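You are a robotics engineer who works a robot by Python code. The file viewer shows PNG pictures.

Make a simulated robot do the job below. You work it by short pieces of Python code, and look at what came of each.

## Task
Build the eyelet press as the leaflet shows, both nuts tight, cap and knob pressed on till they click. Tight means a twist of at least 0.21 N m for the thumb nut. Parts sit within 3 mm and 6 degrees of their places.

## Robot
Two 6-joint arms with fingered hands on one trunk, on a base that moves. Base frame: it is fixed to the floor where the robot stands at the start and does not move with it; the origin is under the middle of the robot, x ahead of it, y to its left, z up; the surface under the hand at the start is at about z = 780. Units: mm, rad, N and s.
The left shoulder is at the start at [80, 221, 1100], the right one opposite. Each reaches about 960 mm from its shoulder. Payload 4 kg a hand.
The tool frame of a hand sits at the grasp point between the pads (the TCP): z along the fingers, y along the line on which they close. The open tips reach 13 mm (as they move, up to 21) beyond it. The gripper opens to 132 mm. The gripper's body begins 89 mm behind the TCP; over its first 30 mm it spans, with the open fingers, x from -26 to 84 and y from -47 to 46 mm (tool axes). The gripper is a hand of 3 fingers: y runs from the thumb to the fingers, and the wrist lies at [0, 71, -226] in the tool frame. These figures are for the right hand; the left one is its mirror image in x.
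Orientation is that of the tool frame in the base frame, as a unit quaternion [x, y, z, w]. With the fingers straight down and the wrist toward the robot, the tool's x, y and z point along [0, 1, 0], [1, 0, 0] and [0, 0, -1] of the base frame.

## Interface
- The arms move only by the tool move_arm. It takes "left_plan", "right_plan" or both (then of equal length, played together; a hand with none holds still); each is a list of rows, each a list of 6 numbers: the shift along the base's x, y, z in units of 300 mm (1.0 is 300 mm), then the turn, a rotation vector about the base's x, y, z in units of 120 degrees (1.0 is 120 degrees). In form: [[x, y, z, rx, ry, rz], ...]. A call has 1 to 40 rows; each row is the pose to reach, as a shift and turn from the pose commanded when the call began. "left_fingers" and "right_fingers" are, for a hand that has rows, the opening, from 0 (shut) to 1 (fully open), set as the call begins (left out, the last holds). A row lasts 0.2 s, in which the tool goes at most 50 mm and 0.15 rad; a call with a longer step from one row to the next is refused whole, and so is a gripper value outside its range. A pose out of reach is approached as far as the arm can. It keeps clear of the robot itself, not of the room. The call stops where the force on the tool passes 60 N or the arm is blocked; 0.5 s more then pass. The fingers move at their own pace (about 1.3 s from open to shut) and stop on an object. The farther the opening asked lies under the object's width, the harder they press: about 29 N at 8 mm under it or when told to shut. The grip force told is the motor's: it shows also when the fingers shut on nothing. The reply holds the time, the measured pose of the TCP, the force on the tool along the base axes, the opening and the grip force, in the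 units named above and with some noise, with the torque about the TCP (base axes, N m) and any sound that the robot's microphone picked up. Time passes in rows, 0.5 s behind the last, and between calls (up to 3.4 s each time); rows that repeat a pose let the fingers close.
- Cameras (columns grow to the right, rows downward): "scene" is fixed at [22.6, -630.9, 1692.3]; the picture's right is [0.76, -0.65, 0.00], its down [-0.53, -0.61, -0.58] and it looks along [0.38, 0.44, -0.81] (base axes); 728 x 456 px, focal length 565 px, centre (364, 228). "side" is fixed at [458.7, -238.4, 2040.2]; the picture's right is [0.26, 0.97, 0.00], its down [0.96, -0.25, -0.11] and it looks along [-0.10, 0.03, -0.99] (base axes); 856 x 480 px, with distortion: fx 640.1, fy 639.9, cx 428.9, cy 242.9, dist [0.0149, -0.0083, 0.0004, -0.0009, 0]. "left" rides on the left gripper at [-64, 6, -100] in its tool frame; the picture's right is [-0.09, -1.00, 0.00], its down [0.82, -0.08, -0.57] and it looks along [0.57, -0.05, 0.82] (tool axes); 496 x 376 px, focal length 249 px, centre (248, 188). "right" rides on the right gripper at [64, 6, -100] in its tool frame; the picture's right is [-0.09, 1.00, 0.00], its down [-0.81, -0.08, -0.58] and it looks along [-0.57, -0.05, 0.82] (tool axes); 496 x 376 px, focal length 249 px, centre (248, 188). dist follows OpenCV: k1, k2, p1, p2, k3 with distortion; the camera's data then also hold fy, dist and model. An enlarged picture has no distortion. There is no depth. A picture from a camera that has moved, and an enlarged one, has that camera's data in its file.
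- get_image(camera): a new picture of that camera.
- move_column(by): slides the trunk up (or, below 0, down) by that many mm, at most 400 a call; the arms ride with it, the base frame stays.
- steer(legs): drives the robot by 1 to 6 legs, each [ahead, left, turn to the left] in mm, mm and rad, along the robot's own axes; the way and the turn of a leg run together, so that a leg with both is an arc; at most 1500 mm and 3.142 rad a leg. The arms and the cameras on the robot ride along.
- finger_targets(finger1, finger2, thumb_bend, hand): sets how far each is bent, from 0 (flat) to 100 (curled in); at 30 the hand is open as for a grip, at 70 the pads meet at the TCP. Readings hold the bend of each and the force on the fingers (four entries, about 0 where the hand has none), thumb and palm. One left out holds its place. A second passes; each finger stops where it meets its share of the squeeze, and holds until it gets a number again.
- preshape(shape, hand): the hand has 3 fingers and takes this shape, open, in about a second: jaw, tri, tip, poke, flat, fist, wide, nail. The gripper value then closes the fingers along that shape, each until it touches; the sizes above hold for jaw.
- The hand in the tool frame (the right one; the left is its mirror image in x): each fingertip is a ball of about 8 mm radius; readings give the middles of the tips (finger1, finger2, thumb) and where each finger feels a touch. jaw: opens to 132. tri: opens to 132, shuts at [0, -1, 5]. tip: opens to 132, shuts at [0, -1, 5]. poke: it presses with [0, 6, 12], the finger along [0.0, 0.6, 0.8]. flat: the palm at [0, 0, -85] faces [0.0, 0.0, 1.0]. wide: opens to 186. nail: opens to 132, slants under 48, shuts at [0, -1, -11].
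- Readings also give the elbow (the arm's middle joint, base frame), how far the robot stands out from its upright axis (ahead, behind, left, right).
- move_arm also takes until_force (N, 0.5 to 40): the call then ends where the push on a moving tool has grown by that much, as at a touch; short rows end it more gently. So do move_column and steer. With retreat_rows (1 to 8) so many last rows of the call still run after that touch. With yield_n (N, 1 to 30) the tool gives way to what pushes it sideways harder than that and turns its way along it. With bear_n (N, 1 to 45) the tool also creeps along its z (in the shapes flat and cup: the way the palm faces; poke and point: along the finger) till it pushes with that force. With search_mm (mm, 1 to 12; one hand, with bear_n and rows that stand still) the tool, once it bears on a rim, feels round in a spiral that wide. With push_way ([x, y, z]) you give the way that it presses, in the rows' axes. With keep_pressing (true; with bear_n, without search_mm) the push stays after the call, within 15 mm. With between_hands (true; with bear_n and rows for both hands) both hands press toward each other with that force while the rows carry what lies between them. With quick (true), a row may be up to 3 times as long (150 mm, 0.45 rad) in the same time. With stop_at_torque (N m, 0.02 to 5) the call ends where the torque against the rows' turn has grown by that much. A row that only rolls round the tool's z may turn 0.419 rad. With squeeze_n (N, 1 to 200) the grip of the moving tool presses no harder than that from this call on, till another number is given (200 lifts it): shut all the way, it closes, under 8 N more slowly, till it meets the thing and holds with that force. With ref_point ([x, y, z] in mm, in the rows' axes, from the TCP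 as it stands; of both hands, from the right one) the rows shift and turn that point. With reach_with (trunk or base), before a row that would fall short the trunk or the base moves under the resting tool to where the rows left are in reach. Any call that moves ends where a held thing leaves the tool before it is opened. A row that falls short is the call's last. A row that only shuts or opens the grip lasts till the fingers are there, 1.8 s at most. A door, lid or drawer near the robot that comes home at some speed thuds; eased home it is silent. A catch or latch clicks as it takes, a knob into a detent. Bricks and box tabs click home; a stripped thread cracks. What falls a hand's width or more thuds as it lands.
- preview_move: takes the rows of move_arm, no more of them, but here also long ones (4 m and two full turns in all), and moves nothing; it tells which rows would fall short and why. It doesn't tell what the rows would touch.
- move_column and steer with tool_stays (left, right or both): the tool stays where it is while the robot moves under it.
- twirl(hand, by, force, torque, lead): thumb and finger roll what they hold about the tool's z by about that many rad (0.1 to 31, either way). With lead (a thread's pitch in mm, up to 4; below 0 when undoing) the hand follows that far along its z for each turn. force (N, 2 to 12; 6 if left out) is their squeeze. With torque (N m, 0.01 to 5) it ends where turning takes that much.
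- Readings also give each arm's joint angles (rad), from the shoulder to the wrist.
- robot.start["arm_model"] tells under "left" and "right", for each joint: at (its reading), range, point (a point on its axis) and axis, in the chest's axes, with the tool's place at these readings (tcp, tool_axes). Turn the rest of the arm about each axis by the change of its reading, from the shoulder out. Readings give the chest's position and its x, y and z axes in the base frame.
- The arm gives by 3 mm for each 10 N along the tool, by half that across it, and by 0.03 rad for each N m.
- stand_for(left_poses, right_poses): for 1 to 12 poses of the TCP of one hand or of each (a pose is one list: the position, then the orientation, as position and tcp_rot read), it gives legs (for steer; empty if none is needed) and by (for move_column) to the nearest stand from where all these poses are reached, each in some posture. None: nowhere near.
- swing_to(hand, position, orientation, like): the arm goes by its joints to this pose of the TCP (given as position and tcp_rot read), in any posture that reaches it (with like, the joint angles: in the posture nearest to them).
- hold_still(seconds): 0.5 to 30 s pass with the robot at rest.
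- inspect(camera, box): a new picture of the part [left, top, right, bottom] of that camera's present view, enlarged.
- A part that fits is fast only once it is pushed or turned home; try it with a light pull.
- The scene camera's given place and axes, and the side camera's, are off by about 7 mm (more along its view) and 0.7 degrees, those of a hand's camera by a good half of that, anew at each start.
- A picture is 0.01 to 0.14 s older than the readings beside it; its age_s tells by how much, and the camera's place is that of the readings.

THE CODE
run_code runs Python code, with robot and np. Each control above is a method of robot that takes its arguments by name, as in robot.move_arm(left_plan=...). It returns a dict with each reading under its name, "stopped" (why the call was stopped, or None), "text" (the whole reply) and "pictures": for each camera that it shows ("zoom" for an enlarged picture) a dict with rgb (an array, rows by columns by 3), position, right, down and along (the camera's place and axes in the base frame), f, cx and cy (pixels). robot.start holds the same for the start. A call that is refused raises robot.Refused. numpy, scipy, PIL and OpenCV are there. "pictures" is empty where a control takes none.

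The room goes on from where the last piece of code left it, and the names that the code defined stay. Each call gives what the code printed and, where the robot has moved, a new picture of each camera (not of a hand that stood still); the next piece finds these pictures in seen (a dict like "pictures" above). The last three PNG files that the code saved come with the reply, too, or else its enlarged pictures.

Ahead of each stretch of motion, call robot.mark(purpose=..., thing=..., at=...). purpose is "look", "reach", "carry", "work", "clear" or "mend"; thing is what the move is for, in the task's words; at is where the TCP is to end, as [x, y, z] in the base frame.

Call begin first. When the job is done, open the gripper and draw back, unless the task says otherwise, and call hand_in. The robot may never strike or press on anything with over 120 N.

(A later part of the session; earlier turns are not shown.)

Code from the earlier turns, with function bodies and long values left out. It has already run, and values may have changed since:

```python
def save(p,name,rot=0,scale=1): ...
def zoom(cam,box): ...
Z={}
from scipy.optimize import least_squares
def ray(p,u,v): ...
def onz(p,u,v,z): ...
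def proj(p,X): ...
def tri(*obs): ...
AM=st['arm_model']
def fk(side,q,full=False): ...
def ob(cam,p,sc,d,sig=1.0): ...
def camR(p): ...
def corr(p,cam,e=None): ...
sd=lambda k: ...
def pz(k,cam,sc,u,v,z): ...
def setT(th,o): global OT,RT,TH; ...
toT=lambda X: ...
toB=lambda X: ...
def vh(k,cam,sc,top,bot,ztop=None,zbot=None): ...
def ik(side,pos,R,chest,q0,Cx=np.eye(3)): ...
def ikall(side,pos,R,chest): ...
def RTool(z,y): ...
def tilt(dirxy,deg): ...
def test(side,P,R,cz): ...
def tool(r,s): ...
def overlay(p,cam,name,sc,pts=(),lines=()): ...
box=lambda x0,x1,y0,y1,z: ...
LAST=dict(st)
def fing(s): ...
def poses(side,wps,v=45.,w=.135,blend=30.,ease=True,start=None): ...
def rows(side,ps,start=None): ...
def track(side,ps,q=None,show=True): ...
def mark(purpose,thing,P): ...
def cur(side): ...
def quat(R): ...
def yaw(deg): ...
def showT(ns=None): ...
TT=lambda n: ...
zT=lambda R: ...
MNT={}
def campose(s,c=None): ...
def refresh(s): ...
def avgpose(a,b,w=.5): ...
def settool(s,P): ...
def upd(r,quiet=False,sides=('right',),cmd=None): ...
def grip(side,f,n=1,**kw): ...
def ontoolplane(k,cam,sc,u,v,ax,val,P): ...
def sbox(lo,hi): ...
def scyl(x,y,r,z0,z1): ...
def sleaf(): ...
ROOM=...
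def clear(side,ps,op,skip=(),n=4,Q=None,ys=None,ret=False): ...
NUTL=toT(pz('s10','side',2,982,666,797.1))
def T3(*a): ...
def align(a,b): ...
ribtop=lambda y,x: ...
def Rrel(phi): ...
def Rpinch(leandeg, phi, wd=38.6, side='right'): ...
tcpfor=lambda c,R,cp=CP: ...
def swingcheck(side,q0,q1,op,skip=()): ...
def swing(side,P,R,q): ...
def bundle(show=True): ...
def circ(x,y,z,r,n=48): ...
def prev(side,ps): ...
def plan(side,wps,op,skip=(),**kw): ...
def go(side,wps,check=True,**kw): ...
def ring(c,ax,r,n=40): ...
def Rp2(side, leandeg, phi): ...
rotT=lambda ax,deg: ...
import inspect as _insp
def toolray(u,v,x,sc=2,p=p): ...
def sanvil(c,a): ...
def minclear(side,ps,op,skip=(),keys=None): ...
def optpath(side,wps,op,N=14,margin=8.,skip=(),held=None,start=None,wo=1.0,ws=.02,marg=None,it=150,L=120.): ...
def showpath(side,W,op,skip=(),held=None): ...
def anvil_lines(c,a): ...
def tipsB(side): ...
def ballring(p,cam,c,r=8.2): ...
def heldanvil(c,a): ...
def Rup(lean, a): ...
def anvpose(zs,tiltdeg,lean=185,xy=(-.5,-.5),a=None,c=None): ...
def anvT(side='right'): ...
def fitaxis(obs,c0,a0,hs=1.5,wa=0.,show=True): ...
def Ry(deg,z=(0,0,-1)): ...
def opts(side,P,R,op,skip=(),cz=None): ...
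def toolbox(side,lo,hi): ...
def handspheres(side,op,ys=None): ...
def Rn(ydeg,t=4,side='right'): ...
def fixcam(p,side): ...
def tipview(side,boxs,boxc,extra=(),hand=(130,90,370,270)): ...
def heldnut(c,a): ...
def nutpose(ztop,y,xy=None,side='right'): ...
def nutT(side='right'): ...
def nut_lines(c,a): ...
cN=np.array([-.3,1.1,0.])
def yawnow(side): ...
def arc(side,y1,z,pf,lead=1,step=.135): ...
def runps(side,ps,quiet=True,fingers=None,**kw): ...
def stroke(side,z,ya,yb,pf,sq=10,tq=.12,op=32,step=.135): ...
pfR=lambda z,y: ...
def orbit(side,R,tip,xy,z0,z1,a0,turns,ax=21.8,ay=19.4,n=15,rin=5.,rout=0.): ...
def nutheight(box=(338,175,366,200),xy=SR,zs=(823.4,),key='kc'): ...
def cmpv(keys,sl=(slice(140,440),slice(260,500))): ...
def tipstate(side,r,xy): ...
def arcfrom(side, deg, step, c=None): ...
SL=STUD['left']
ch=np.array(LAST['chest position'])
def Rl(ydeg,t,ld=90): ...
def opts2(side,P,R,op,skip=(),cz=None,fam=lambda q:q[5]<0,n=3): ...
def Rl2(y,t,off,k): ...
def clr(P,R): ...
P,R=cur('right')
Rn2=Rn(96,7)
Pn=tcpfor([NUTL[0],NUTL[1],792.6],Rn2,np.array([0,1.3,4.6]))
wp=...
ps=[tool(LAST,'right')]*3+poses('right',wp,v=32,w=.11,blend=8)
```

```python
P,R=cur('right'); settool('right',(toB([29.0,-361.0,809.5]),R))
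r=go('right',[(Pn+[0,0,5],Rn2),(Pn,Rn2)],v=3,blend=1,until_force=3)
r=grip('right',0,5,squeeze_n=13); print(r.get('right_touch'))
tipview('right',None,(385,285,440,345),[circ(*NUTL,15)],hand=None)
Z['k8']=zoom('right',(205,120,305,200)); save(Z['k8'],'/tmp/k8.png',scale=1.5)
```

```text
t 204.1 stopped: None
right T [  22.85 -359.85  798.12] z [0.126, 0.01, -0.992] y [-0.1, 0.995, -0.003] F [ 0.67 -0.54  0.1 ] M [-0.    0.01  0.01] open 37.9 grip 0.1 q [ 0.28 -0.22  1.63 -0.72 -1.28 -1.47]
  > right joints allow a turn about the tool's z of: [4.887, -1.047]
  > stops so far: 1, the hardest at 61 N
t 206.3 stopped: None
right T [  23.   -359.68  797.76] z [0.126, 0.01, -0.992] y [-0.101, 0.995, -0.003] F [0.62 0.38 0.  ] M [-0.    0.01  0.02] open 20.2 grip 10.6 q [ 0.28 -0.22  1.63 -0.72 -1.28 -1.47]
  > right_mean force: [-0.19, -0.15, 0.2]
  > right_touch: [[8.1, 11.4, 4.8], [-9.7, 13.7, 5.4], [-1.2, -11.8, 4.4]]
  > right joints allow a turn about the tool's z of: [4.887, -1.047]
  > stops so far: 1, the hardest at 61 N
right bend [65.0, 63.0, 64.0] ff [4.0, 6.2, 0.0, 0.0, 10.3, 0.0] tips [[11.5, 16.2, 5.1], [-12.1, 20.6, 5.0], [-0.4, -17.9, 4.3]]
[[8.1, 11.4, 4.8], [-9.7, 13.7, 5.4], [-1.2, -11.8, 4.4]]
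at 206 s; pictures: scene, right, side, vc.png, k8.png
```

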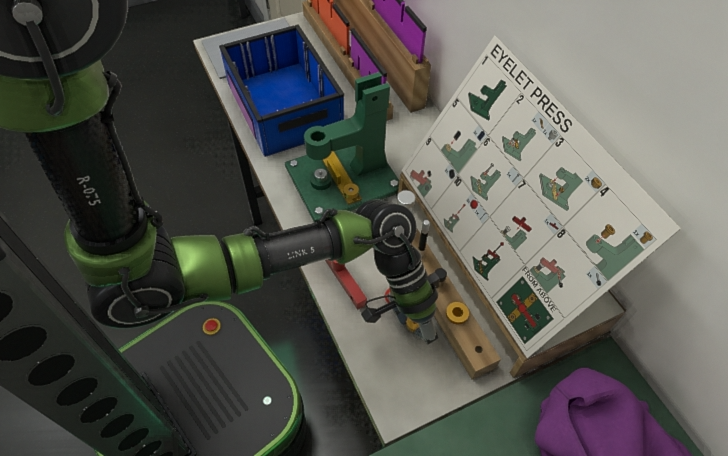

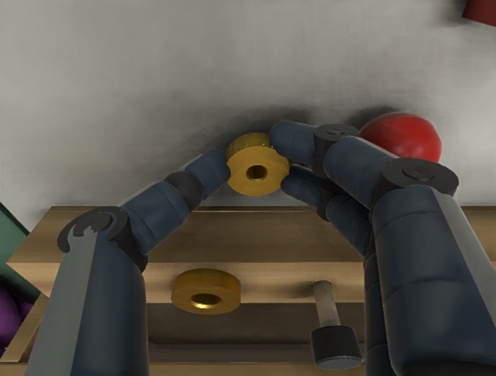

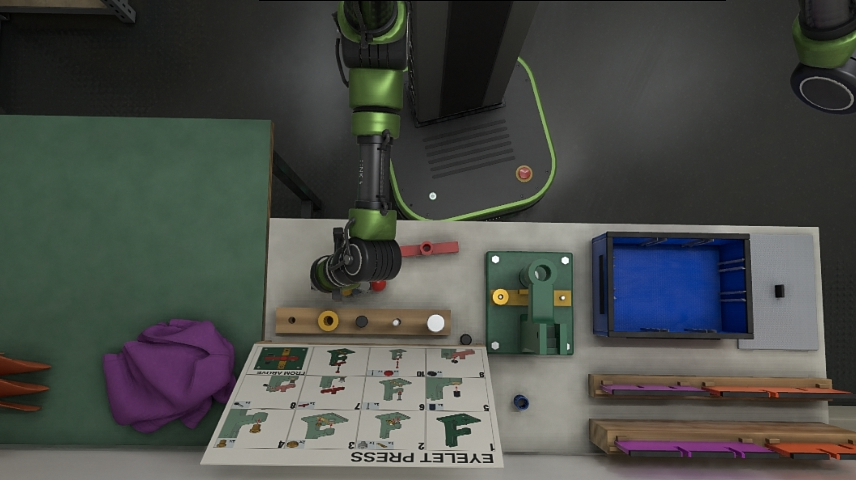

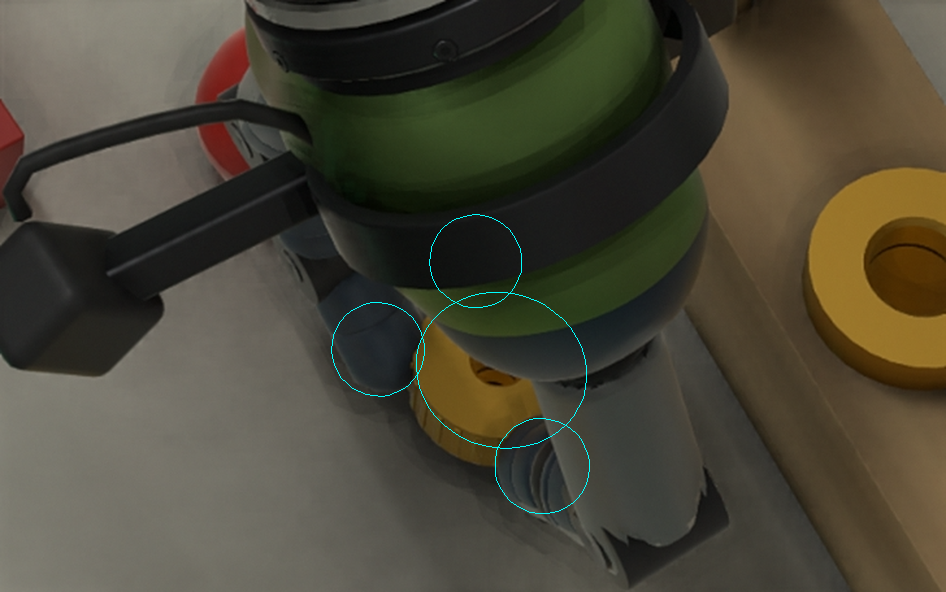

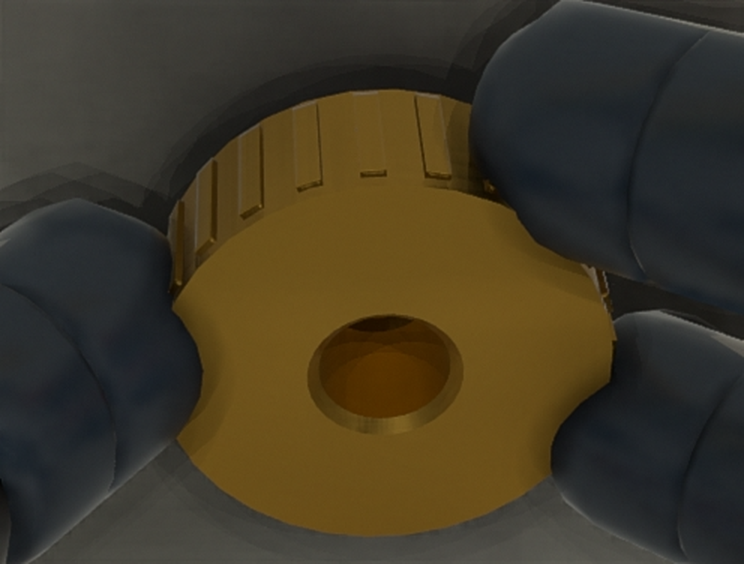

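```python
def toolpic(p,side):
    """picture p with its pose given in the tool frame (as if the tool stood at the T origin with T axes)"""
    full=robot.get_image(camera=side)['pictures'][side]; return p
def fit_in_tool(side,zoomargs,rings,c0,a0,sc,fixa=False):
    # rings: [(h,r,[(u,v)..])]; zoomargs: a picture whose offset from the full view is taken from a fresh zoom of the same box
    full=robot.get_image(camera=side)['pictures'][side]; p=zoom(side,zoomargs); Rc=MNT[side][1]@camR(full).T@camR(p)
    q=dict(p); q.update(position=MNT[side][0],right=Rc[:,0],down=Rc[:,1],along=Rc[:,2]); q=corr(q,side)
    a0=np.array(a0,float);a0/=np.linalg.norm(a0); e1=np.cross(a0,[.3,.5,.2]); e1/=np.linalg.norm(e1); e2=np.cross(a0,e1); t=np.linspace(0,2*np.pi,900)[:,None]
    def un(x): a=a0+e1*x[3]+e2*x[4]; return np.array(c0,float)+x[:3],a/np.linalg.norm(a)
    def f(x):
        c,a=un(x); u=np.cross(a,[.3,.5,.2]); u/=np.linalg.norm(u); v=np.cross(a,u); o=list(x[3:]*(1e3 if fixa else .1))
        for h,r,uv in rings:
            U=(proj(q,c+a*h+max(r,1e-4)*(np.cos(t)*u+np.sin(t)*v))+.5)*sc-.5
            for pt in uv: o+= list(U[0]-pt) if r==0 else [np.linalg.norm(U-pt,axis=1).min()]
        return np.array(o)
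    s=least_squares(f,np.zeros(5),x_scale=[1,1,1,.05,.05]); c,a=un(s.x); print('c',c,'a',a.round(3).tolist(),'rms px',np.sqrt((s.fun[2:]**2).mean()).round(1)); return c,a
box=(205,120,305,200)
c0_,a0_=fit_in_tool('right',box,[(0,15,[(147,300),(190,222),(280,165),(370,152),(460,165),(520,197),(603,330),(600,390),(505,492),(430,525),(360,531),(260,512),(185,450)]),(0,5,[(291,356),(449,356),(370,292),(370,421)]),(-10,15,[(200,138),(280,82),(370,67),(450,80)])],[0,1,0],[-.07,0,-1],1.5)
c1_,a1_=fit_in_tool('right',box,[(0,15,[(172,305),(215,250),(290,198),(380,180),(470,194),(612,360),(545,482),(470,522),(385,536),(290,520),(200,462)]),(0,5,[(307,376),(463,372),(385,314),(385,434)]),(-10,15,[(200,170),(280,110),(380,90),(450,100)])],[0,1,0],[-.12,0,-1],1.5)
print(np.degrees(np.arccos(a0_@a1_)))
```

```text
c [-0.37  0.82 -2.81] a [-0.094, -0.018, -0.995] rms px 2.6
c [-2.65  1.64 -1.35] a [-0.144, 0.01, -0.99] rms px 2.5
3.291419982138186
at 206 s; pictures: 514_zoom.png, 516_zoom.png
```

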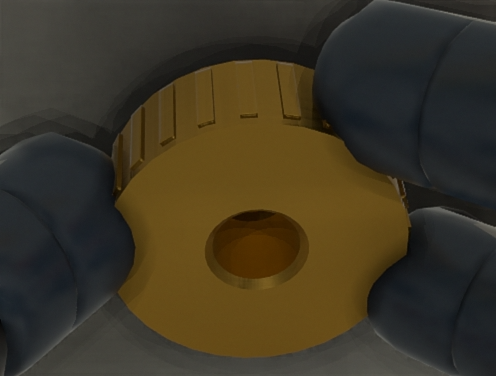

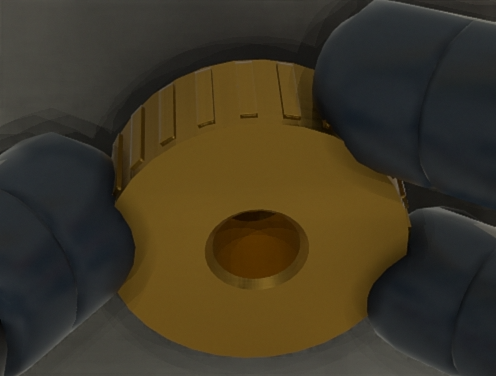

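```python
cN=np.array([-2.6,1.9,0.]); P,R=cur('right'); aN=R.T@np.array([0,0,1.]); HN=heldnut(cN,aN); ROOM.pop('nutL')
def pfL(z,y,t=7): R=Rn(y,t); return tcpfor(np.r_[SL,z],R,cN),R
for z in(852,841,832,824): print(z,*opts2('right',*pfL(z,42),22,('studL',)))
Pe,Re=pfL(841,42)
W=optpath('right',[((-30,-250,885),Rn(90,7)),((-85,-70,880),Rn(75,7)),((-65,45,870),Rn(55,7)),((0,72,856),Re),(Pe,Re)],23,N=18,margin=16,held=HN,start=(P+[0,-2,32],R),marg={'studL':6},it=60,ws=.01)
showpath('right',W,23,held=HN)
ps=plan('right',[(P+[0,-1,8],R),(P+[0,-2,32],R)]+W,23,v=32,w=.1,blend=10)
```

```text
852 no ik [('head', -3.0, 'th'), ('arm', 8.7, 'th'), ('box', 10.6, 'f1')]
841 [-0.57, 0.6, 0.67, -0.02, -1.98, 0.15] [('head', 0.0, 'th'), ('arm', 10.4, 'th'), ('box', 10.6, 'f1')]
832 [-0.57, 0.62, 0.6, -0.02, -1.93, 0.15] [('head', 2.8, 'th'), ('box', 10.6, 'f1'), ('arm', 11.9, 'th')]
824 [-0.57, 0.65, 0.52, -0.02, -1.88, 0.16] [('head', 5.6, 'th'), ('fence', 5.8, 'nail'), ('box', 7.2, 'cam')]
[  10.4 -332.2  839.1] [ 0.11  0.02 -0.99] [-0.08  1.    0.01] [(15.9, 'knob', 'nail'), (39.0, 'rack', 'nail'), (39.5, 'lever', 'nail')]
[  -1.9 -302.6  848.1] [ 0.09  0.03 -0.99] [-0.05  1.    0.03] [(24.3, 'knob', 'held'), (30.4, 'lever', 'nail'), (50.1, 'table', 'nail')]
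[ -13.8 -273.1  856.3] [ 0.09  0.04 -1.  ] [-0.02  1.    0.04] [(35.4, 'knob', 'nail'), (36.2, 'lever', 'nail'), (36.3, 'levboss', 'f1')]
[ -25.2 -243.6  863.1] [ 0.09  0.03 -1.  ] [0.03 1.   0.04] [(14.8, 'levboss', 'nail'), (42.4, 'lever', 'nail'), (55.2, 'knob', 'nail')]
[ -36.3 -214.4  868.1] [ 0.1   0.02 -0.99] [0.09 1.   0.03] [(17.3, 'levboss', 'nail'), (47.2, 'lever', 'nail'), (70.1, 'table', 'nail')]
[ -47.2 -185.5  871.4] [ 0.13 -0.01 -0.99] [0.16 0.99 0.02] [(20.8, 'levboss', 'nail'), (49.9, 'lever', 'nail'), (72.8, 'table', 'nail')]
[ -57.9 -157.1  873.3] [ 0.16 -0.04 -0.99] [0.25 0.97 0.  ] [(26.7, 'levboss', 'nail'), (51.9, 'lever', 'nail'), (74.0, 'table', 'nail')]
[ -67.7 -129.4  873.8] [ 0.19 -0.08 -0.98] [ 0.36  0.93 -0.  ] [(47.7, 'levboss', 'nail'), (54.4, 'lever', 'nail'), (65.4, 'head', 'f2')]
[ -75.8 -102.5  872.8] [ 0.22 -0.12 -0.97] [ 0.46  0.89 -0.  ] [(47.2, 'head', 'f2'), (58.5, 'lever', 'nail'), (61.6, 'bolt', 'nail')]
[-81.3 -75.9 871.2] [ 0.24 -0.16 -0.96] [0.56 0.83 0.  ] [(32.7, 'head', 'f2'), (59.6, 'bolt', 'nail'), (61.3, 'plate', 'nail')]
[-84.  -49.7 868.9] [ 0.26 -0.2  -0.94] [0.65 0.76 0.01] [(22.8, 'head', 'f2'), (59.3, 'plate', 'nail'), (60.8, 'arm', 'f2')]
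[-83.3 -24.7 866.5] [ 0.26 -0.24 -0.94] [0.73 0.68 0.03] [(18.5, 'head', 'f2'), (55.5, 'plate', 'nail'), (55.9, 'anvil', 'nail')]
[-78.4  -1.7 863.5] [ 0.26 -0.26 -0.93] [0.78 0.62 0.04] [(17.1, 'head', 'f2'), (46.7, 'anvil', 'nail'), (50.2, 'plate', 'nail')]
[-68.2  18.5 860. ] [ 0.25 -0.27 -0.93] [0.82 0.57 0.05] [(17.8, 'head', 'f2'), (39.0, 'anvil', 'nail'), (44.3, 'plate', 'nail')]
[-52.1  35.7 855.8] [ 0.22 -0.26 -0.94] [0.83 0.55 0.04] [(22.7, 'head', 'f2'), (26.7, 'box', 'cam'), (34.0, 'anvil', 'nail')]
[-29.8  49.  851. ] [ 0.19 -0.24 -0.95] [0.83 0.55 0.03] [(17.9, 'box', 'cam'), (31.1, 'bolt2', 'nail'), (32.9, 'head', 'f2')]
[ -0.7  57.4 846.3] [ 0.14 -0.18 -0.97] [0.81 0.59 0.01] [(12.4, 'box', 'f1'), (20.4, 'studL', 'nail'), (20.8, 'head', 'th')]
[ 36.3  60.  840.7] [ 0.08 -0.09 -0.99] [0.74 0.67 0.  ] [(-0.1, 'head', 'th'), (8.4, 'studL', 'held'), (10.3, 'arm', 'th')]
22 rows, max err 0.3502 qmin [-0.81 -0.27  0.67 -0.71 -2.01 -1.51] qmax [ 0.28  0.6   1.89  0.02 -1.31  0.62] qend [-0.58  0.6   0.67 -0.02 -1.98  0.15] max dq 0.32
clear: [('head', (-0.1, 'th', 21)), ('arm', (10.3, 'th', 21)), ('box', (10.4, 'f1', 21)), ('table', (12.7, 'nail', 0)), ('studL', (13.5, 'nail', 20)), ('levboss', (14.0, 'nail', 5))]
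preview: right hand would fall short: row 9, 10, 11, 12, 13, 14, 15, 16, 17, 18, 19, 20, 21, 22 (row 9: joint 5 at its end (1 is at the shoulder); short by 29.0 mm and 0.087 rad; another posture of the arm reaches the last pose; with reach_with the robot looks for a place from which the rows are in reach)
at 206 s; pictures: scene, side
```

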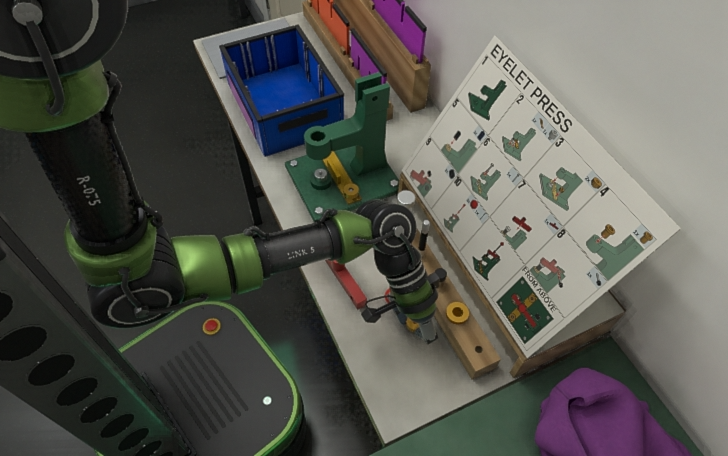

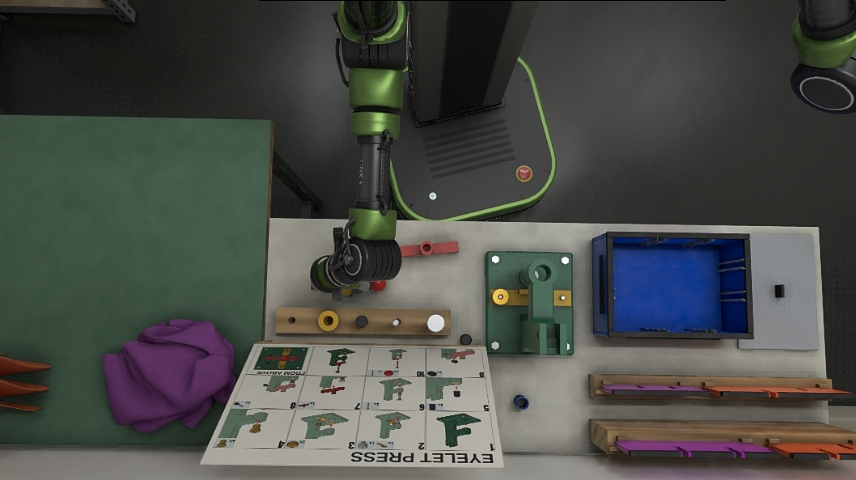

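```python
m=AM['right']; print(np.array(m['point']).round(1),np.array(m['axis']).round(3),m['at'],m['tcp'])
q=np.array(LAST['right_joint angles']); p,R_,pts,axs=fk('right',q,True); print(np.round(pts,1),np.round(axs,3)); print('J7 axis in tool',R_.T@axs[6],'wrist in tool',R_.T@(pts[5]-p))
```

```text
[[  76.6 -221.9  103.8]
 [  76.9 -221.8    0.2]
 [ 188.3 -237.3    2.5]
 [ 447.4 -273.4   46. ]
 [ 419.1 -269.6  158.2]
 [ 292.2 -252.2  352.4]
 [ 247.5 -252.2  298.6]] [[ 0.    0.   -1.  ]
 [-0.14 -0.99 -0.  ]
 [ 0.    0.    0.  ]
 [-0.14 -0.99 -0.  ]
 [-0.55  0.07  0.83]
 [-0.06 -1.    0.05]
 [-0.64  0.   -0.77]] [0.13823, 1.58912, 0.0, 2.13279, 0.0925, 1.86855, -0.07906] [222.6, -252.0, 126.4]
[[  76.6 -221.9  103.8]
 [  76.9 -221.8    0.2]
 [  53.8 -214.9 -109.7]
 [  35.6 -209.2 -374.2]
 [ 133.7 -237.4 -428.9]
 [ 354.4 -301.1 -465.6]
 [ 353.9 -346.6 -518.6]] [[ 0.    0.   -1.  ]
 [-0.28 -0.96 -0.  ]
 [ 0.    0.    0.  ]
 [-0.28 -0.96 -0.  ]
 [ 0.95 -0.27 -0.16]
 [-0.11 -0.75  0.65]
 [-0.01 -0.65 -0.76]]
J7 axis in tool [-0.   -0.64  0.77] wrist in tool [  -0.03   70.72 -225.63]
at 206 s; pictures: none, as the robot has not moved
```

```python
WRT=np.array([0,70.7,-225.6]); HAX=np.array([0,-.643,.766])
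def armfast(side,Pb,Rb,chest=None):
    """vectorised: base-frame TCPs (n,3) and rotations (n,3,3) -> upper arm angle q2, elbow q4, wrist bend |q6|, spare reach, elbow point"""
    chest=np.array(LAST['chest position']) if chest is None else chest
    S=chest+np.array(AM[side]['point'][1]); Wp=Pb+Rb@WRT; d=Wp-S; rho=np.hypot(d[:,0],d[:,1]); u=np.c_[d[:,0]/rho,d[:,1]/rho,0*rho]; D=np.linalg.norm(d,axis=1)
    L1,L2=ARM_L; Dc=np.minimum(D,L1+L2-.01); al=np.arctan2(rho,-d[:,2]); b=np.arccos((L1*L1+Dc*Dc-L2*L2)/(2*L1*Dc)); up=al-b
    E=S+L1*(u*np.sin(up)[:,None]-np.array([0,0,1.])*np.cos(up)[:,None]); g=np.pi-np.arccos((L1*L1+L2*L2-Dc*Dc)/(2*L1*L2))
    fa=up+g+ARM_OFF[2]; f=u*np.sin(fa)[:,None]-np.array([0,0,1.])*np.cos(fa)[:,None]; h=Rb@HAX
    return up+ARM_OFF[0],g+ARM_OFF[1],np.arccos(np.clip((f*h).sum(1),-1,1)),L1+L2-D,E
ARM_L=(np.linalg.norm(pts[3]-pts[1]),np.linalg.norm(pts[5]-pts[3])); ARM_OFF=np.zeros(3)
c=np.array(LAST['chest position']); tests=[np.array(x) for x in([.28,-.22,0,1.63,-.72,-1.28,-1.47],[-.57,.6,0,.67,-.02,-1.98,.15],[-.4,-.1,0,1.6,-.3,-.85,-2.5])]
a=armfast('right',np.array([fk('right',q)[0]+c for q in tests]),np.array([fk('right',q)[1] for q in tests]))
ARM_OFF[0]=tests[0][1]-a[0][0]; ARM_OFF[1]=tests[0][3]-a[1][0]
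fd=(pts[5]-pts[3])/ARM_L[1]; ARM_OFF[2]=np.arcsin(axs[4][2])-np.arcsin(fd[2])
a=armfast('right',np.array([fk('right',q)[0]+c for q in tests]),np.array([fk('right',q)[1] for q in tests])); print(ARM_L,ARM_OFF,a[:4])
src=_insp.getsource(optpath).replace("        return c[:N+1]*wo,c[N+1:]*wo","""        q2,q4,q6,sp,_=armfast(side,toB(Pa),RT@Ra,chest)
        c+=60*(np.maximum(0,q6-1.9)/.08)**3+60*(np.maximum(0,-.36-q2)/.06)**3+60*(np.maximum(0,14-sp)/12)**3+60*(np.maximum(0,.35-q6)/.25)**3
        return c[:N+1]*wo,c[N+1:]*wo""").replace("it=150,L=120.","it=150,L=120.,chest=None")
exec(src)
for y in(42,35,28,20):
  for z in(841,832): print(y,z,*opts2('right',*pfL(z,y),22,('studL',)))
```

```text
(np.float64(376.869274417536), np.float64(344.11869055123145)) [-0.1   0.21  0.11] (array([-0.22,  0.6 , -0.1 ]), array([1.63, 0.67, 1.6 ]), array([1.28, 1.98, 0.85]), array([173.49,  18.79, 166.53]))
42 841 [-0.57, 0.6, 0.67, -0.02, -1.98, 0.15] [('head', 0.0, 'th'), ('arm', 10.4, 'th'), ('box', 10.6, 'f1')]
42 832 [-0.57, 0.62, 0.6, -0.02, -1.93, 0.15] [('head', 2.8, 'th'), ('box', 10.6, 'f1'), ('arm', 11.9, 'th')]
35 841 [-0.56, 0.61, 0.65, 0.05, -1.97, 0.26] [('head', 4.7, 'th'), ('box', 13.1, 'f1'), ('arm', 15.5, 'th')]
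35 832 [-0.56, 0.64, 0.58, 0.05, -1.92, 0.26] [('head', 7.3, 'th'), ('box', 13.1, 'f1'), ('fence', 13.8, 'nail')]
28 841 [-0.54, 0.62, 0.64, 0.13, -1.96, 0.37] [('head', 9.7, 'th'), ('box', 16.2, 'f1'), ('rib', 18.9, 'nail')]
28 832 [-0.54, 0.65, 0.56, 0.12, -1.91, 0.37] [('head', 12.0, 'th'), ('fence', 13.7, 'nail'), ('arm', 14.8, 'blk')]
20 841 [-0.52, 0.62, 0.64, 0.21, -1.94, 0.49] [('head', 15.8, 'th'), ('box', 20.4, 'f1'), ('arm', 21.4, 'blk')]
20 832 [-0.52, 0.65, 0.56, 0.2, -1.89, 0.48] [('fence', 13.3, 'nail'), ('arm', 14.2, 'blk'), ('box', 15.2, 'cam')]
at 206 s; pictures: none, as the robot has not moved
```

```python
Pe,Re=pfL(840,28)
W=optpath('right',[((-30,-250,880),Rn(105,7)),((-85,-70,865),Rn(105,7)),((-75,40,850),Rn(75,7)),((-10,68,848),Rn(40,9)),(Pe,Re)],23,N=20,margin=16,held=HN,start=(P+[0,-2,32],R),marg={'studL':6},it=90,ws=.01)
showpath('right',W,23,held=HN)
ps=plan('right',[(P+[0,-1,8],R),(P+[0,-2,32],R)]+W,23,v=32,w=.1,blend=10)
```

```text
[  12.1 -335.8  838.3] [ 0.1   0.05 -0.99] [-0.15  0.99  0.03] [(16.7, 'knob', 'nail'), (38.6, 'rack', 'held'), (40.3, 'table', 'nail')]
[   1.2 -309.4  846.6] [ 0.09  0.08 -0.99] [-0.19  0.98  0.06] [(23.0, 'knob', 'held'), (30.0, 'lever', 'nail'), (48.0, 'table', 'nail')]
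[ -10.  -281.9  854.7] [ 0.09  0.11 -0.99] [-0.21  0.97  0.08] [(29.9, 'knob', 'nail'), (35.2, 'lever', 'nail'), (43.7, 'levboss', 'f1')]
[ -21.7 -252.7  861.7] [ 0.1   0.13 -0.99] [-0.23  0.97  0.1 ] [(21.8, 'levboss', 'nail'), (41.3, 'lever', 'nail'), (46.3, 'knob', 'nail')]
[ -33.2 -221.6  866.5] [ 0.13  0.14 -0.98] [-0.22  0.97  0.11] [(16.9, 'levboss', 'nail'), (44.0, 'lever', 'nail'), (66.7, 'table', 'nail')]
[ -44.  -189.1  868.3] [ 0.17  0.16 -0.97] [-0.2   0.97  0.13] [(15.3, 'levboss', 'nail'), (45.2, 'lever', 'nail'), (68.2, 'table', 'nail')]
[ -53.1 -155.8  867.3] [ 0.22  0.18 -0.96] [-0.16  0.98  0.15] [(20.1, 'levboss', 'nail'), (43.8, 'lever', 'nail'), (66.7, 'table', 'nail')]
[ -59.9 -122.3  864.5] [ 0.28  0.2  -0.94] [-0.11  0.98  0.17] [(38.6, 'levboss', 'th'), (40.5, 'lever', 'nail'), (58.6, 'plate', 'nail')]
[-64.  -89.3 861. ] [ 0.34  0.2  -0.92] [-0.04  0.98  0.2 ] [(49.4, 'head', 'f2'), (49.9, 'lever', 'nail'), (50.0, 'bolt', 'held')]
[-64.7 -57.9 857.5] [ 0.4   0.2  -0.89] [0.06 0.97 0.24] [(31.2, 'head', 'f2'), (41.2, 'bolt', 'nail'), (42.3, 'plate', 'nail')]
[-61.6 -28.7 854. ] [ 0.46  0.19 -0.87] [0.16 0.94 0.29] [(19.9, 'head', 'f2'), (37.7, 'anvil', 'nail'), (37.8, 'plate', 'nail')]
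[-54.2  -2.7 851.3] [ 0.5   0.16 -0.85] [0.29 0.9  0.34] [(15.1, 'head', 'f2'), (31.6, 'anvil', 'nail'), (33.0, 'plate', 'nail')]
[-42.2  18.9 849.6] [ 0.51  0.12 -0.85] [0.42 0.83 0.37] [(15.2, 'head', 'f2'), (25.9, 'anvil', 'held'), (26.1, 'boss', 'nail')]
[-26.5  35.7 848.8] [ 0.51  0.08 -0.86] [0.56 0.73 0.39] [(19.5, 'head', 'f2'), (20.1, 'anvil', 'nail'), (20.6, 'boss', 'nail')]
[ -9.   48.  847.7] [ 0.47  0.03 -0.88] [0.68 0.63 0.38] [(19.8, 'box', 'cam'), (19.9, 'boss', 'nail'), (21.2, 'anvil', 'nail')]
[  8.4  56.6 845.4] [ 0.42 -0.01 -0.91] [0.77 0.53 0.35] [(14.8, 'box', 'cam'), (16.1, 'head', 'blk'), (22.9, 'rib', 'held')]
[ 24.   62.4 841.8] [ 0.35 -0.05 -0.94] [0.84 0.45 0.29] [(11.9, 'studL', 'held'), (14.6, 'head', 'blk'), (15.7, 'box', 'cam')]
[ 35.4  65.5 838. ] [ 0.26 -0.08 -0.96] [0.89 0.41 0.2 ] [(6.4, 'studL', 'held'), (14.5, 'box', 'f1'), (16.9, 'head', 'palm')]
[ 40.   65.5 836.7] [ 0.16 -0.11 -0.98] [0.9  0.42 0.1 ] [(4.9, 'studL', 'held'), (13.3, 'box', 'f1'), (17.5, 'fence', 'nail')]
[ 36.5  60.8 839.7] [ 0.06 -0.11 -0.99] [0.88 0.47 0.  ] [(7.4, 'studL', 'held'), (9.8, 'head', 'th'), (16.0, 'box', 'f1')]
27 rows, max err 0.0 qmin [-0.84 -0.36  0.63 -0.71 -1.95 -1.55] qmax [ 0.28  0.62  1.96  0.13 -1.31  0.52] qend [-0.54  0.62  0.63  0.13 -1.95  0.37] max dq 0.19
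clear: [('head', (9.8, 'th', 26)), ('studL', (11.9, 'thtip', 24)), ('table', (13.0, 'nail', 0)), ('box', (13.8, 'f1', 24)), ('levboss', (14.7, 'nail', 5)), ('knob', (17.4, 'f1', 0))]
preview: every row is in reach
at 206 s; pictures: scene, side
```

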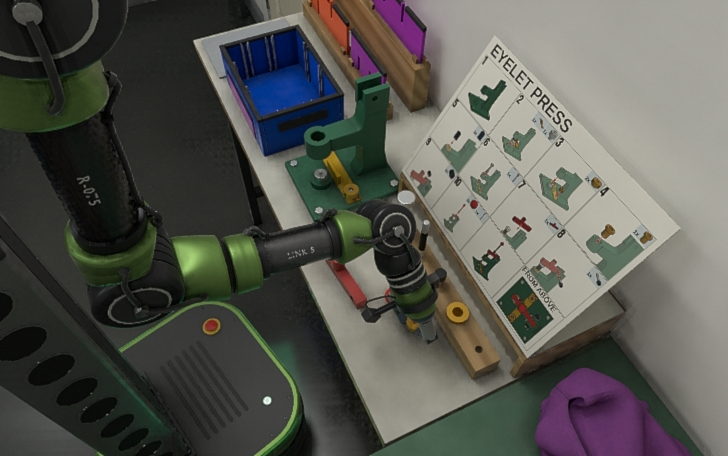

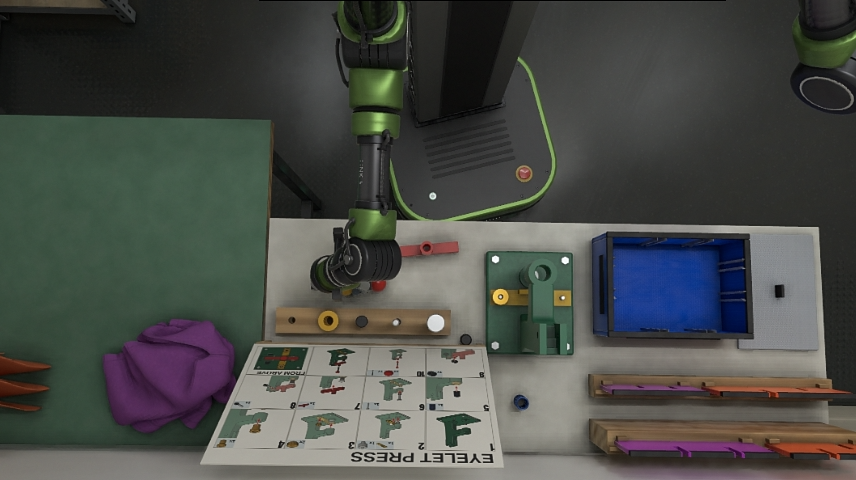

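```python
W[16]=(W[16][0]+[-1,-1,2],W[16][1]); W[17]=(np.array([31,63.3,842.]),W[17][1]); W[18]=(np.array([35.5,62.3,840.5]),W[18][1])
wp=[(P+[0,-1,8],R),(P+[0,-2,32],R)]+W
ps=plan('right',wp,23,v=30,w=.09,blend=10)
mark('carry','thumb nut',pfL(824,28)[0])
r=go('right',wp,v=30,w=.09,blend=10); fing('right')
c,a=nutT(); print(c,a)
tipview('right',(535,272,605,322),(295,125,350,175),nut_lines(c,a)+[circ(*SL,816.7,3.2),circ(*SL,801.3,4)],hand=(190,100,320,220))
```

```text
29 rows, max err 0.0 qmin [-0.84 -0.36  0.63 -0.71 -1.95 -1.55] qmax [ 0.28  0.62  1.96  0.13 -1.31  0.53] qend [-0.54  0.62  0.63  0.13 -1.95  0.37] max dq 0.18
clear: [('head', (9.8, 'th', 28)), ('table', (12.3, 'nail', 0)), ('box', (14.8, 'cam', 22)), ('levboss', (15.1, 'nail', 7)), ('studL', (16.3, 'f1tip', 28)), ('knob', (16.9, 'f1', 0))]
preview: every row is in reach
t 213.3 stopped: None
right T [ 36.47  61.47 839.19] z [0.055, -0.102, -0.993] y [0.883, 0.469, 0.0] F [-0.19  0.67 -0.9 ] M [-0.01  0.02  0.02] open 20.1 grip 13.3 q [-0.54  0.6   0.68  0.13 -1.97  0.37]
  > right_touch: [[7.5, 10.6, 4.5], [-10.9, 14.1, 4.9], [-1.2, -11.9, 3.8]]
  > right joints allow a turn about the tool's z of: [2.618, -3.316]
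  > stops so far: 1, the hardest at 61 N
right bend [66.0, 63.0, 64.0] ff [4.6, 7.3, 0.0, 0.0, 11.9, 0.0] tips [[11.5, 15.1, 4.5], [-11.6, 18.6, 5.3], [-0.2, -18.9, 4.0]]
[ 39.38  59.64 839.82] [ 0.   -0.01  1.  ]
at 213 s; pictures: scene, right, side, vs.png, vc.png, vh.png
```

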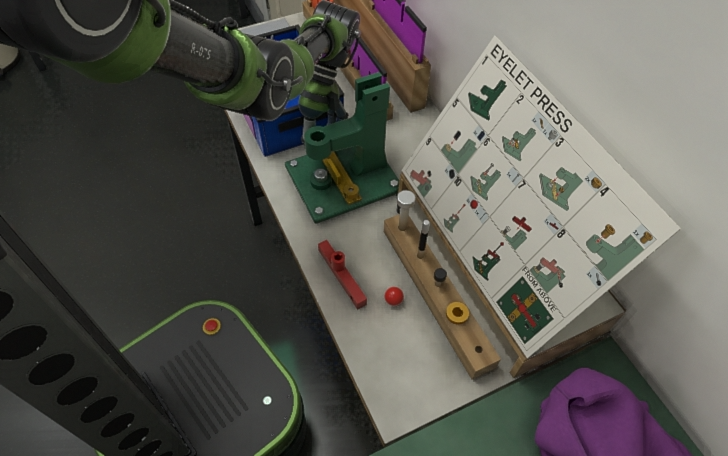

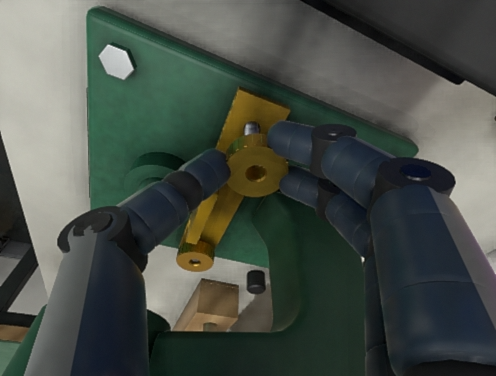

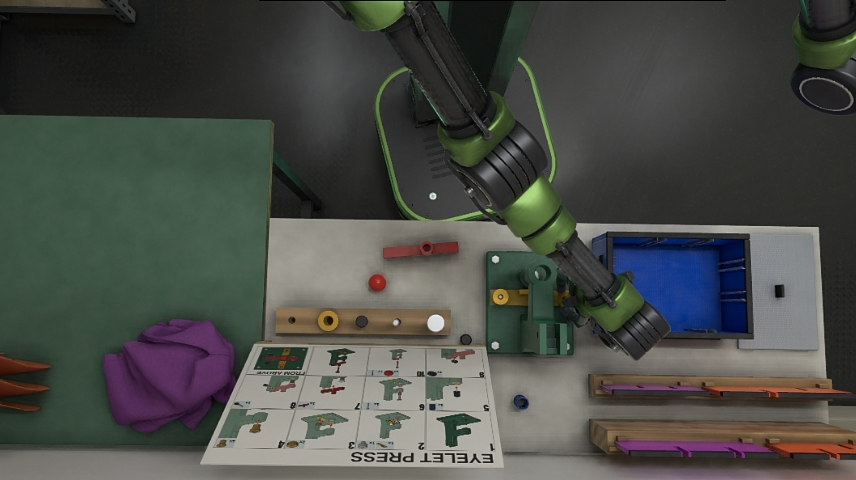

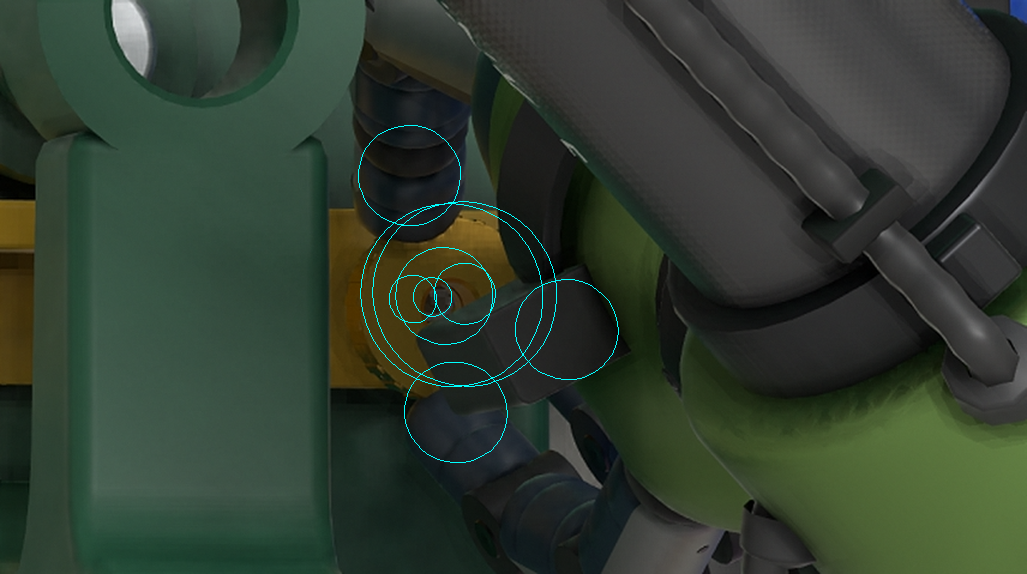

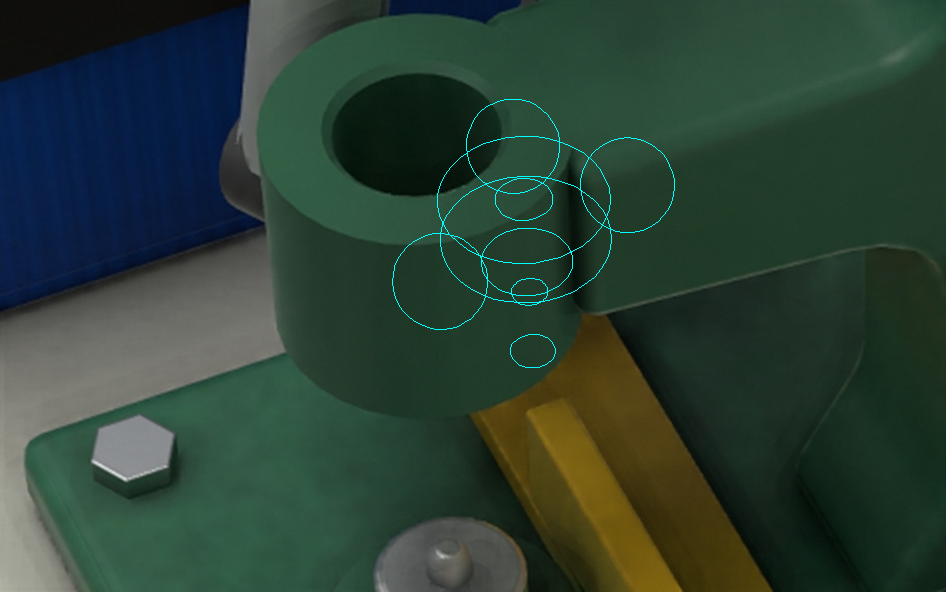

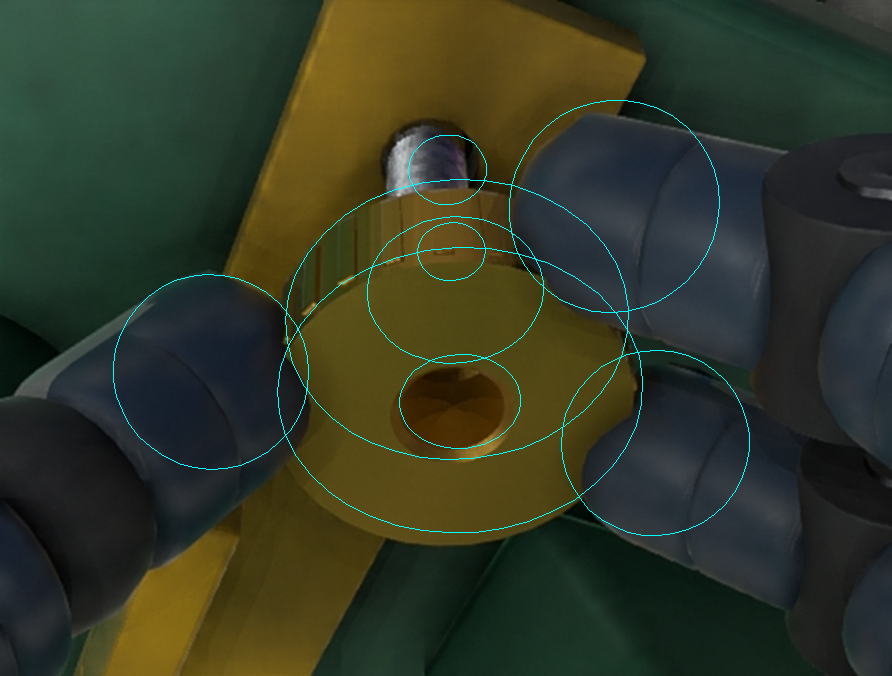

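```python
Z['l1s']=zoom('side',(552,285,587,311)); p=dict(Z['l1s']); p['rgb']=np.clip(p['rgb'].astype(float)*1.8,0,255); overlay(p,'side','/tmp/o1.png',1.3,lines=[circ(*SL,841.3,15),circ(*SL,841.3,5)])
Z['l1h']=zoom('right',(160,225,290,310)); save(Z['l1h'],'/tmp/o2.png',scale=2,rot=180)
```

```text
at 213 s; pictures: o1.png, o2.png
```

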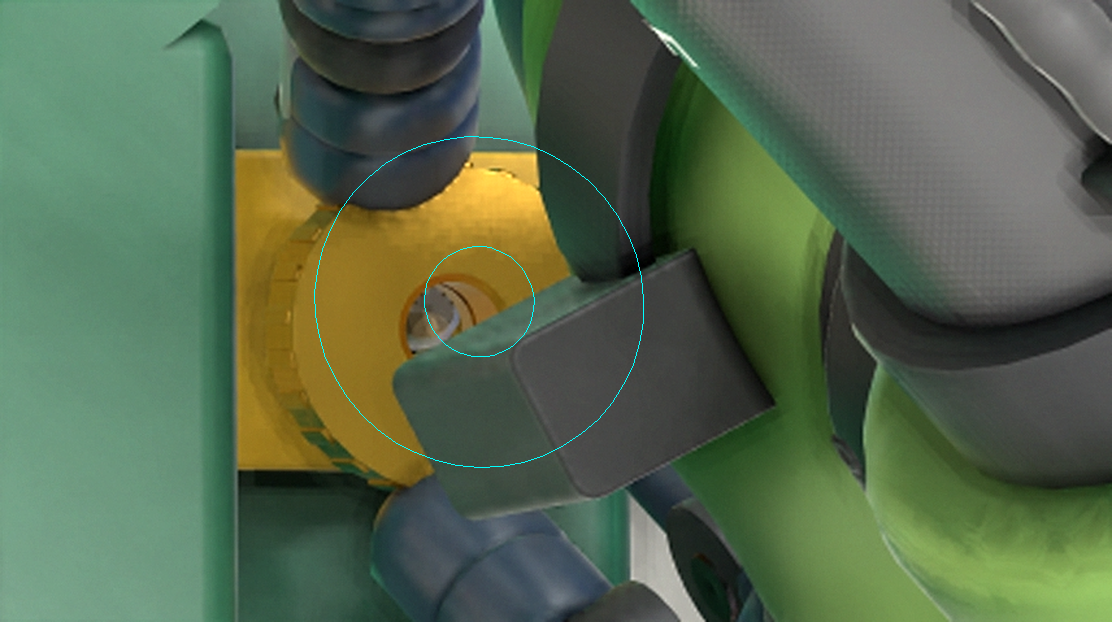

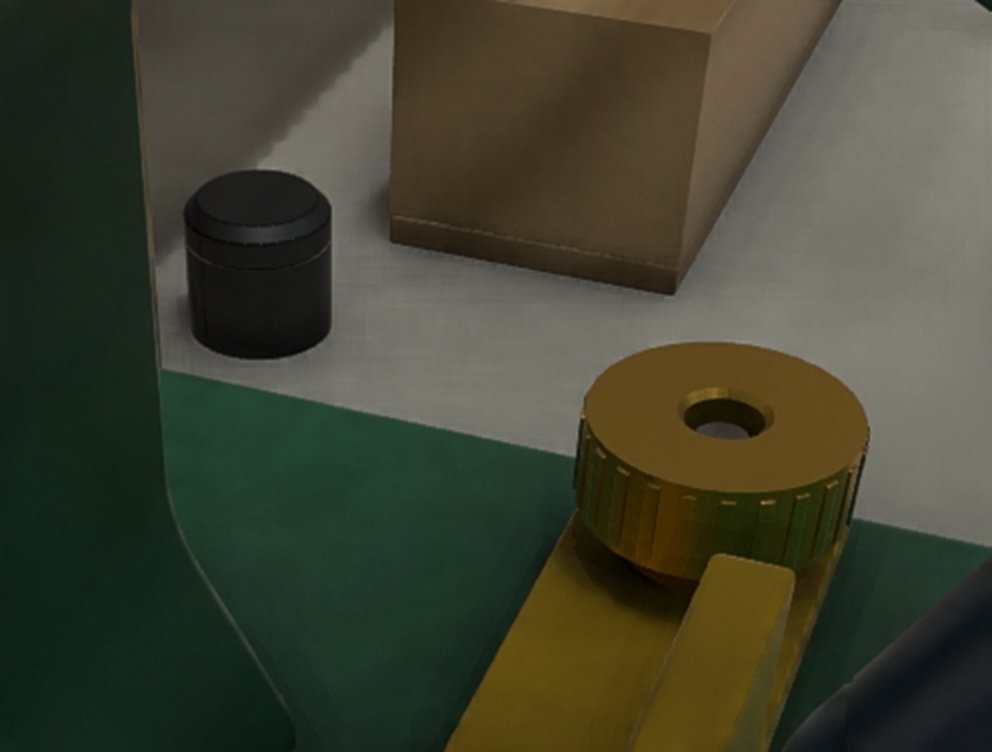

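```python
Z['r_cap1']=fixcam(Z['l1h'],'right')
P,R=cur('right'); settool('right',(toB(P+[2.4,-1.8,0]),R))
r=go('right',[pfL(838,28),pfL(835.5,28)],v=2.5,blend=1,until_force=2.5)
c,a=nutT(); print(c,a)
Z['l2s']=zoom('side',(552,285,587,311)); p=dict(Z['l2s']); p['rgb']=np.clip(p['rgb'].astype(float)*1.8,0,255); overlay(p,'side','/tmp/o1.png',1.3,lines=[circ(*SL,836.5,15),circ(*SL,836.5,5)])
tipview('right',None,None,nut_lines(c,a)+[circ(*SL,816.7,3.2),circ(*SL,801.3,4)],hand=(190,100,320,220))
```

```text
t 214.5 stopped: None
right T [ 32.89  62.4  835.98] z [0.054, -0.103, -0.993] y [0.884, 0.468, -0.0] F [-0.08  0.29 -0.1 ] M [-0.02  0.01 -0.02] open 20.1 grip 13.1 q [-0.55  0.6   0.67  0.13 -1.96  0.38]
  > right_touch: [[7.0, 9.7, 4.6], [-11.4, 14.7, 5.4], [-1.7, -11.8, 4.0]]
  > right joints allow a turn about the tool's z of: [2.618, -3.316]
  > stops so far: 1, the hardest at 61 N
[ 35.78  61.01 836.29] [ 0.   -0.01  1.  ]
at 214 s; pictures: scene, side, o1.png, vh.png
```

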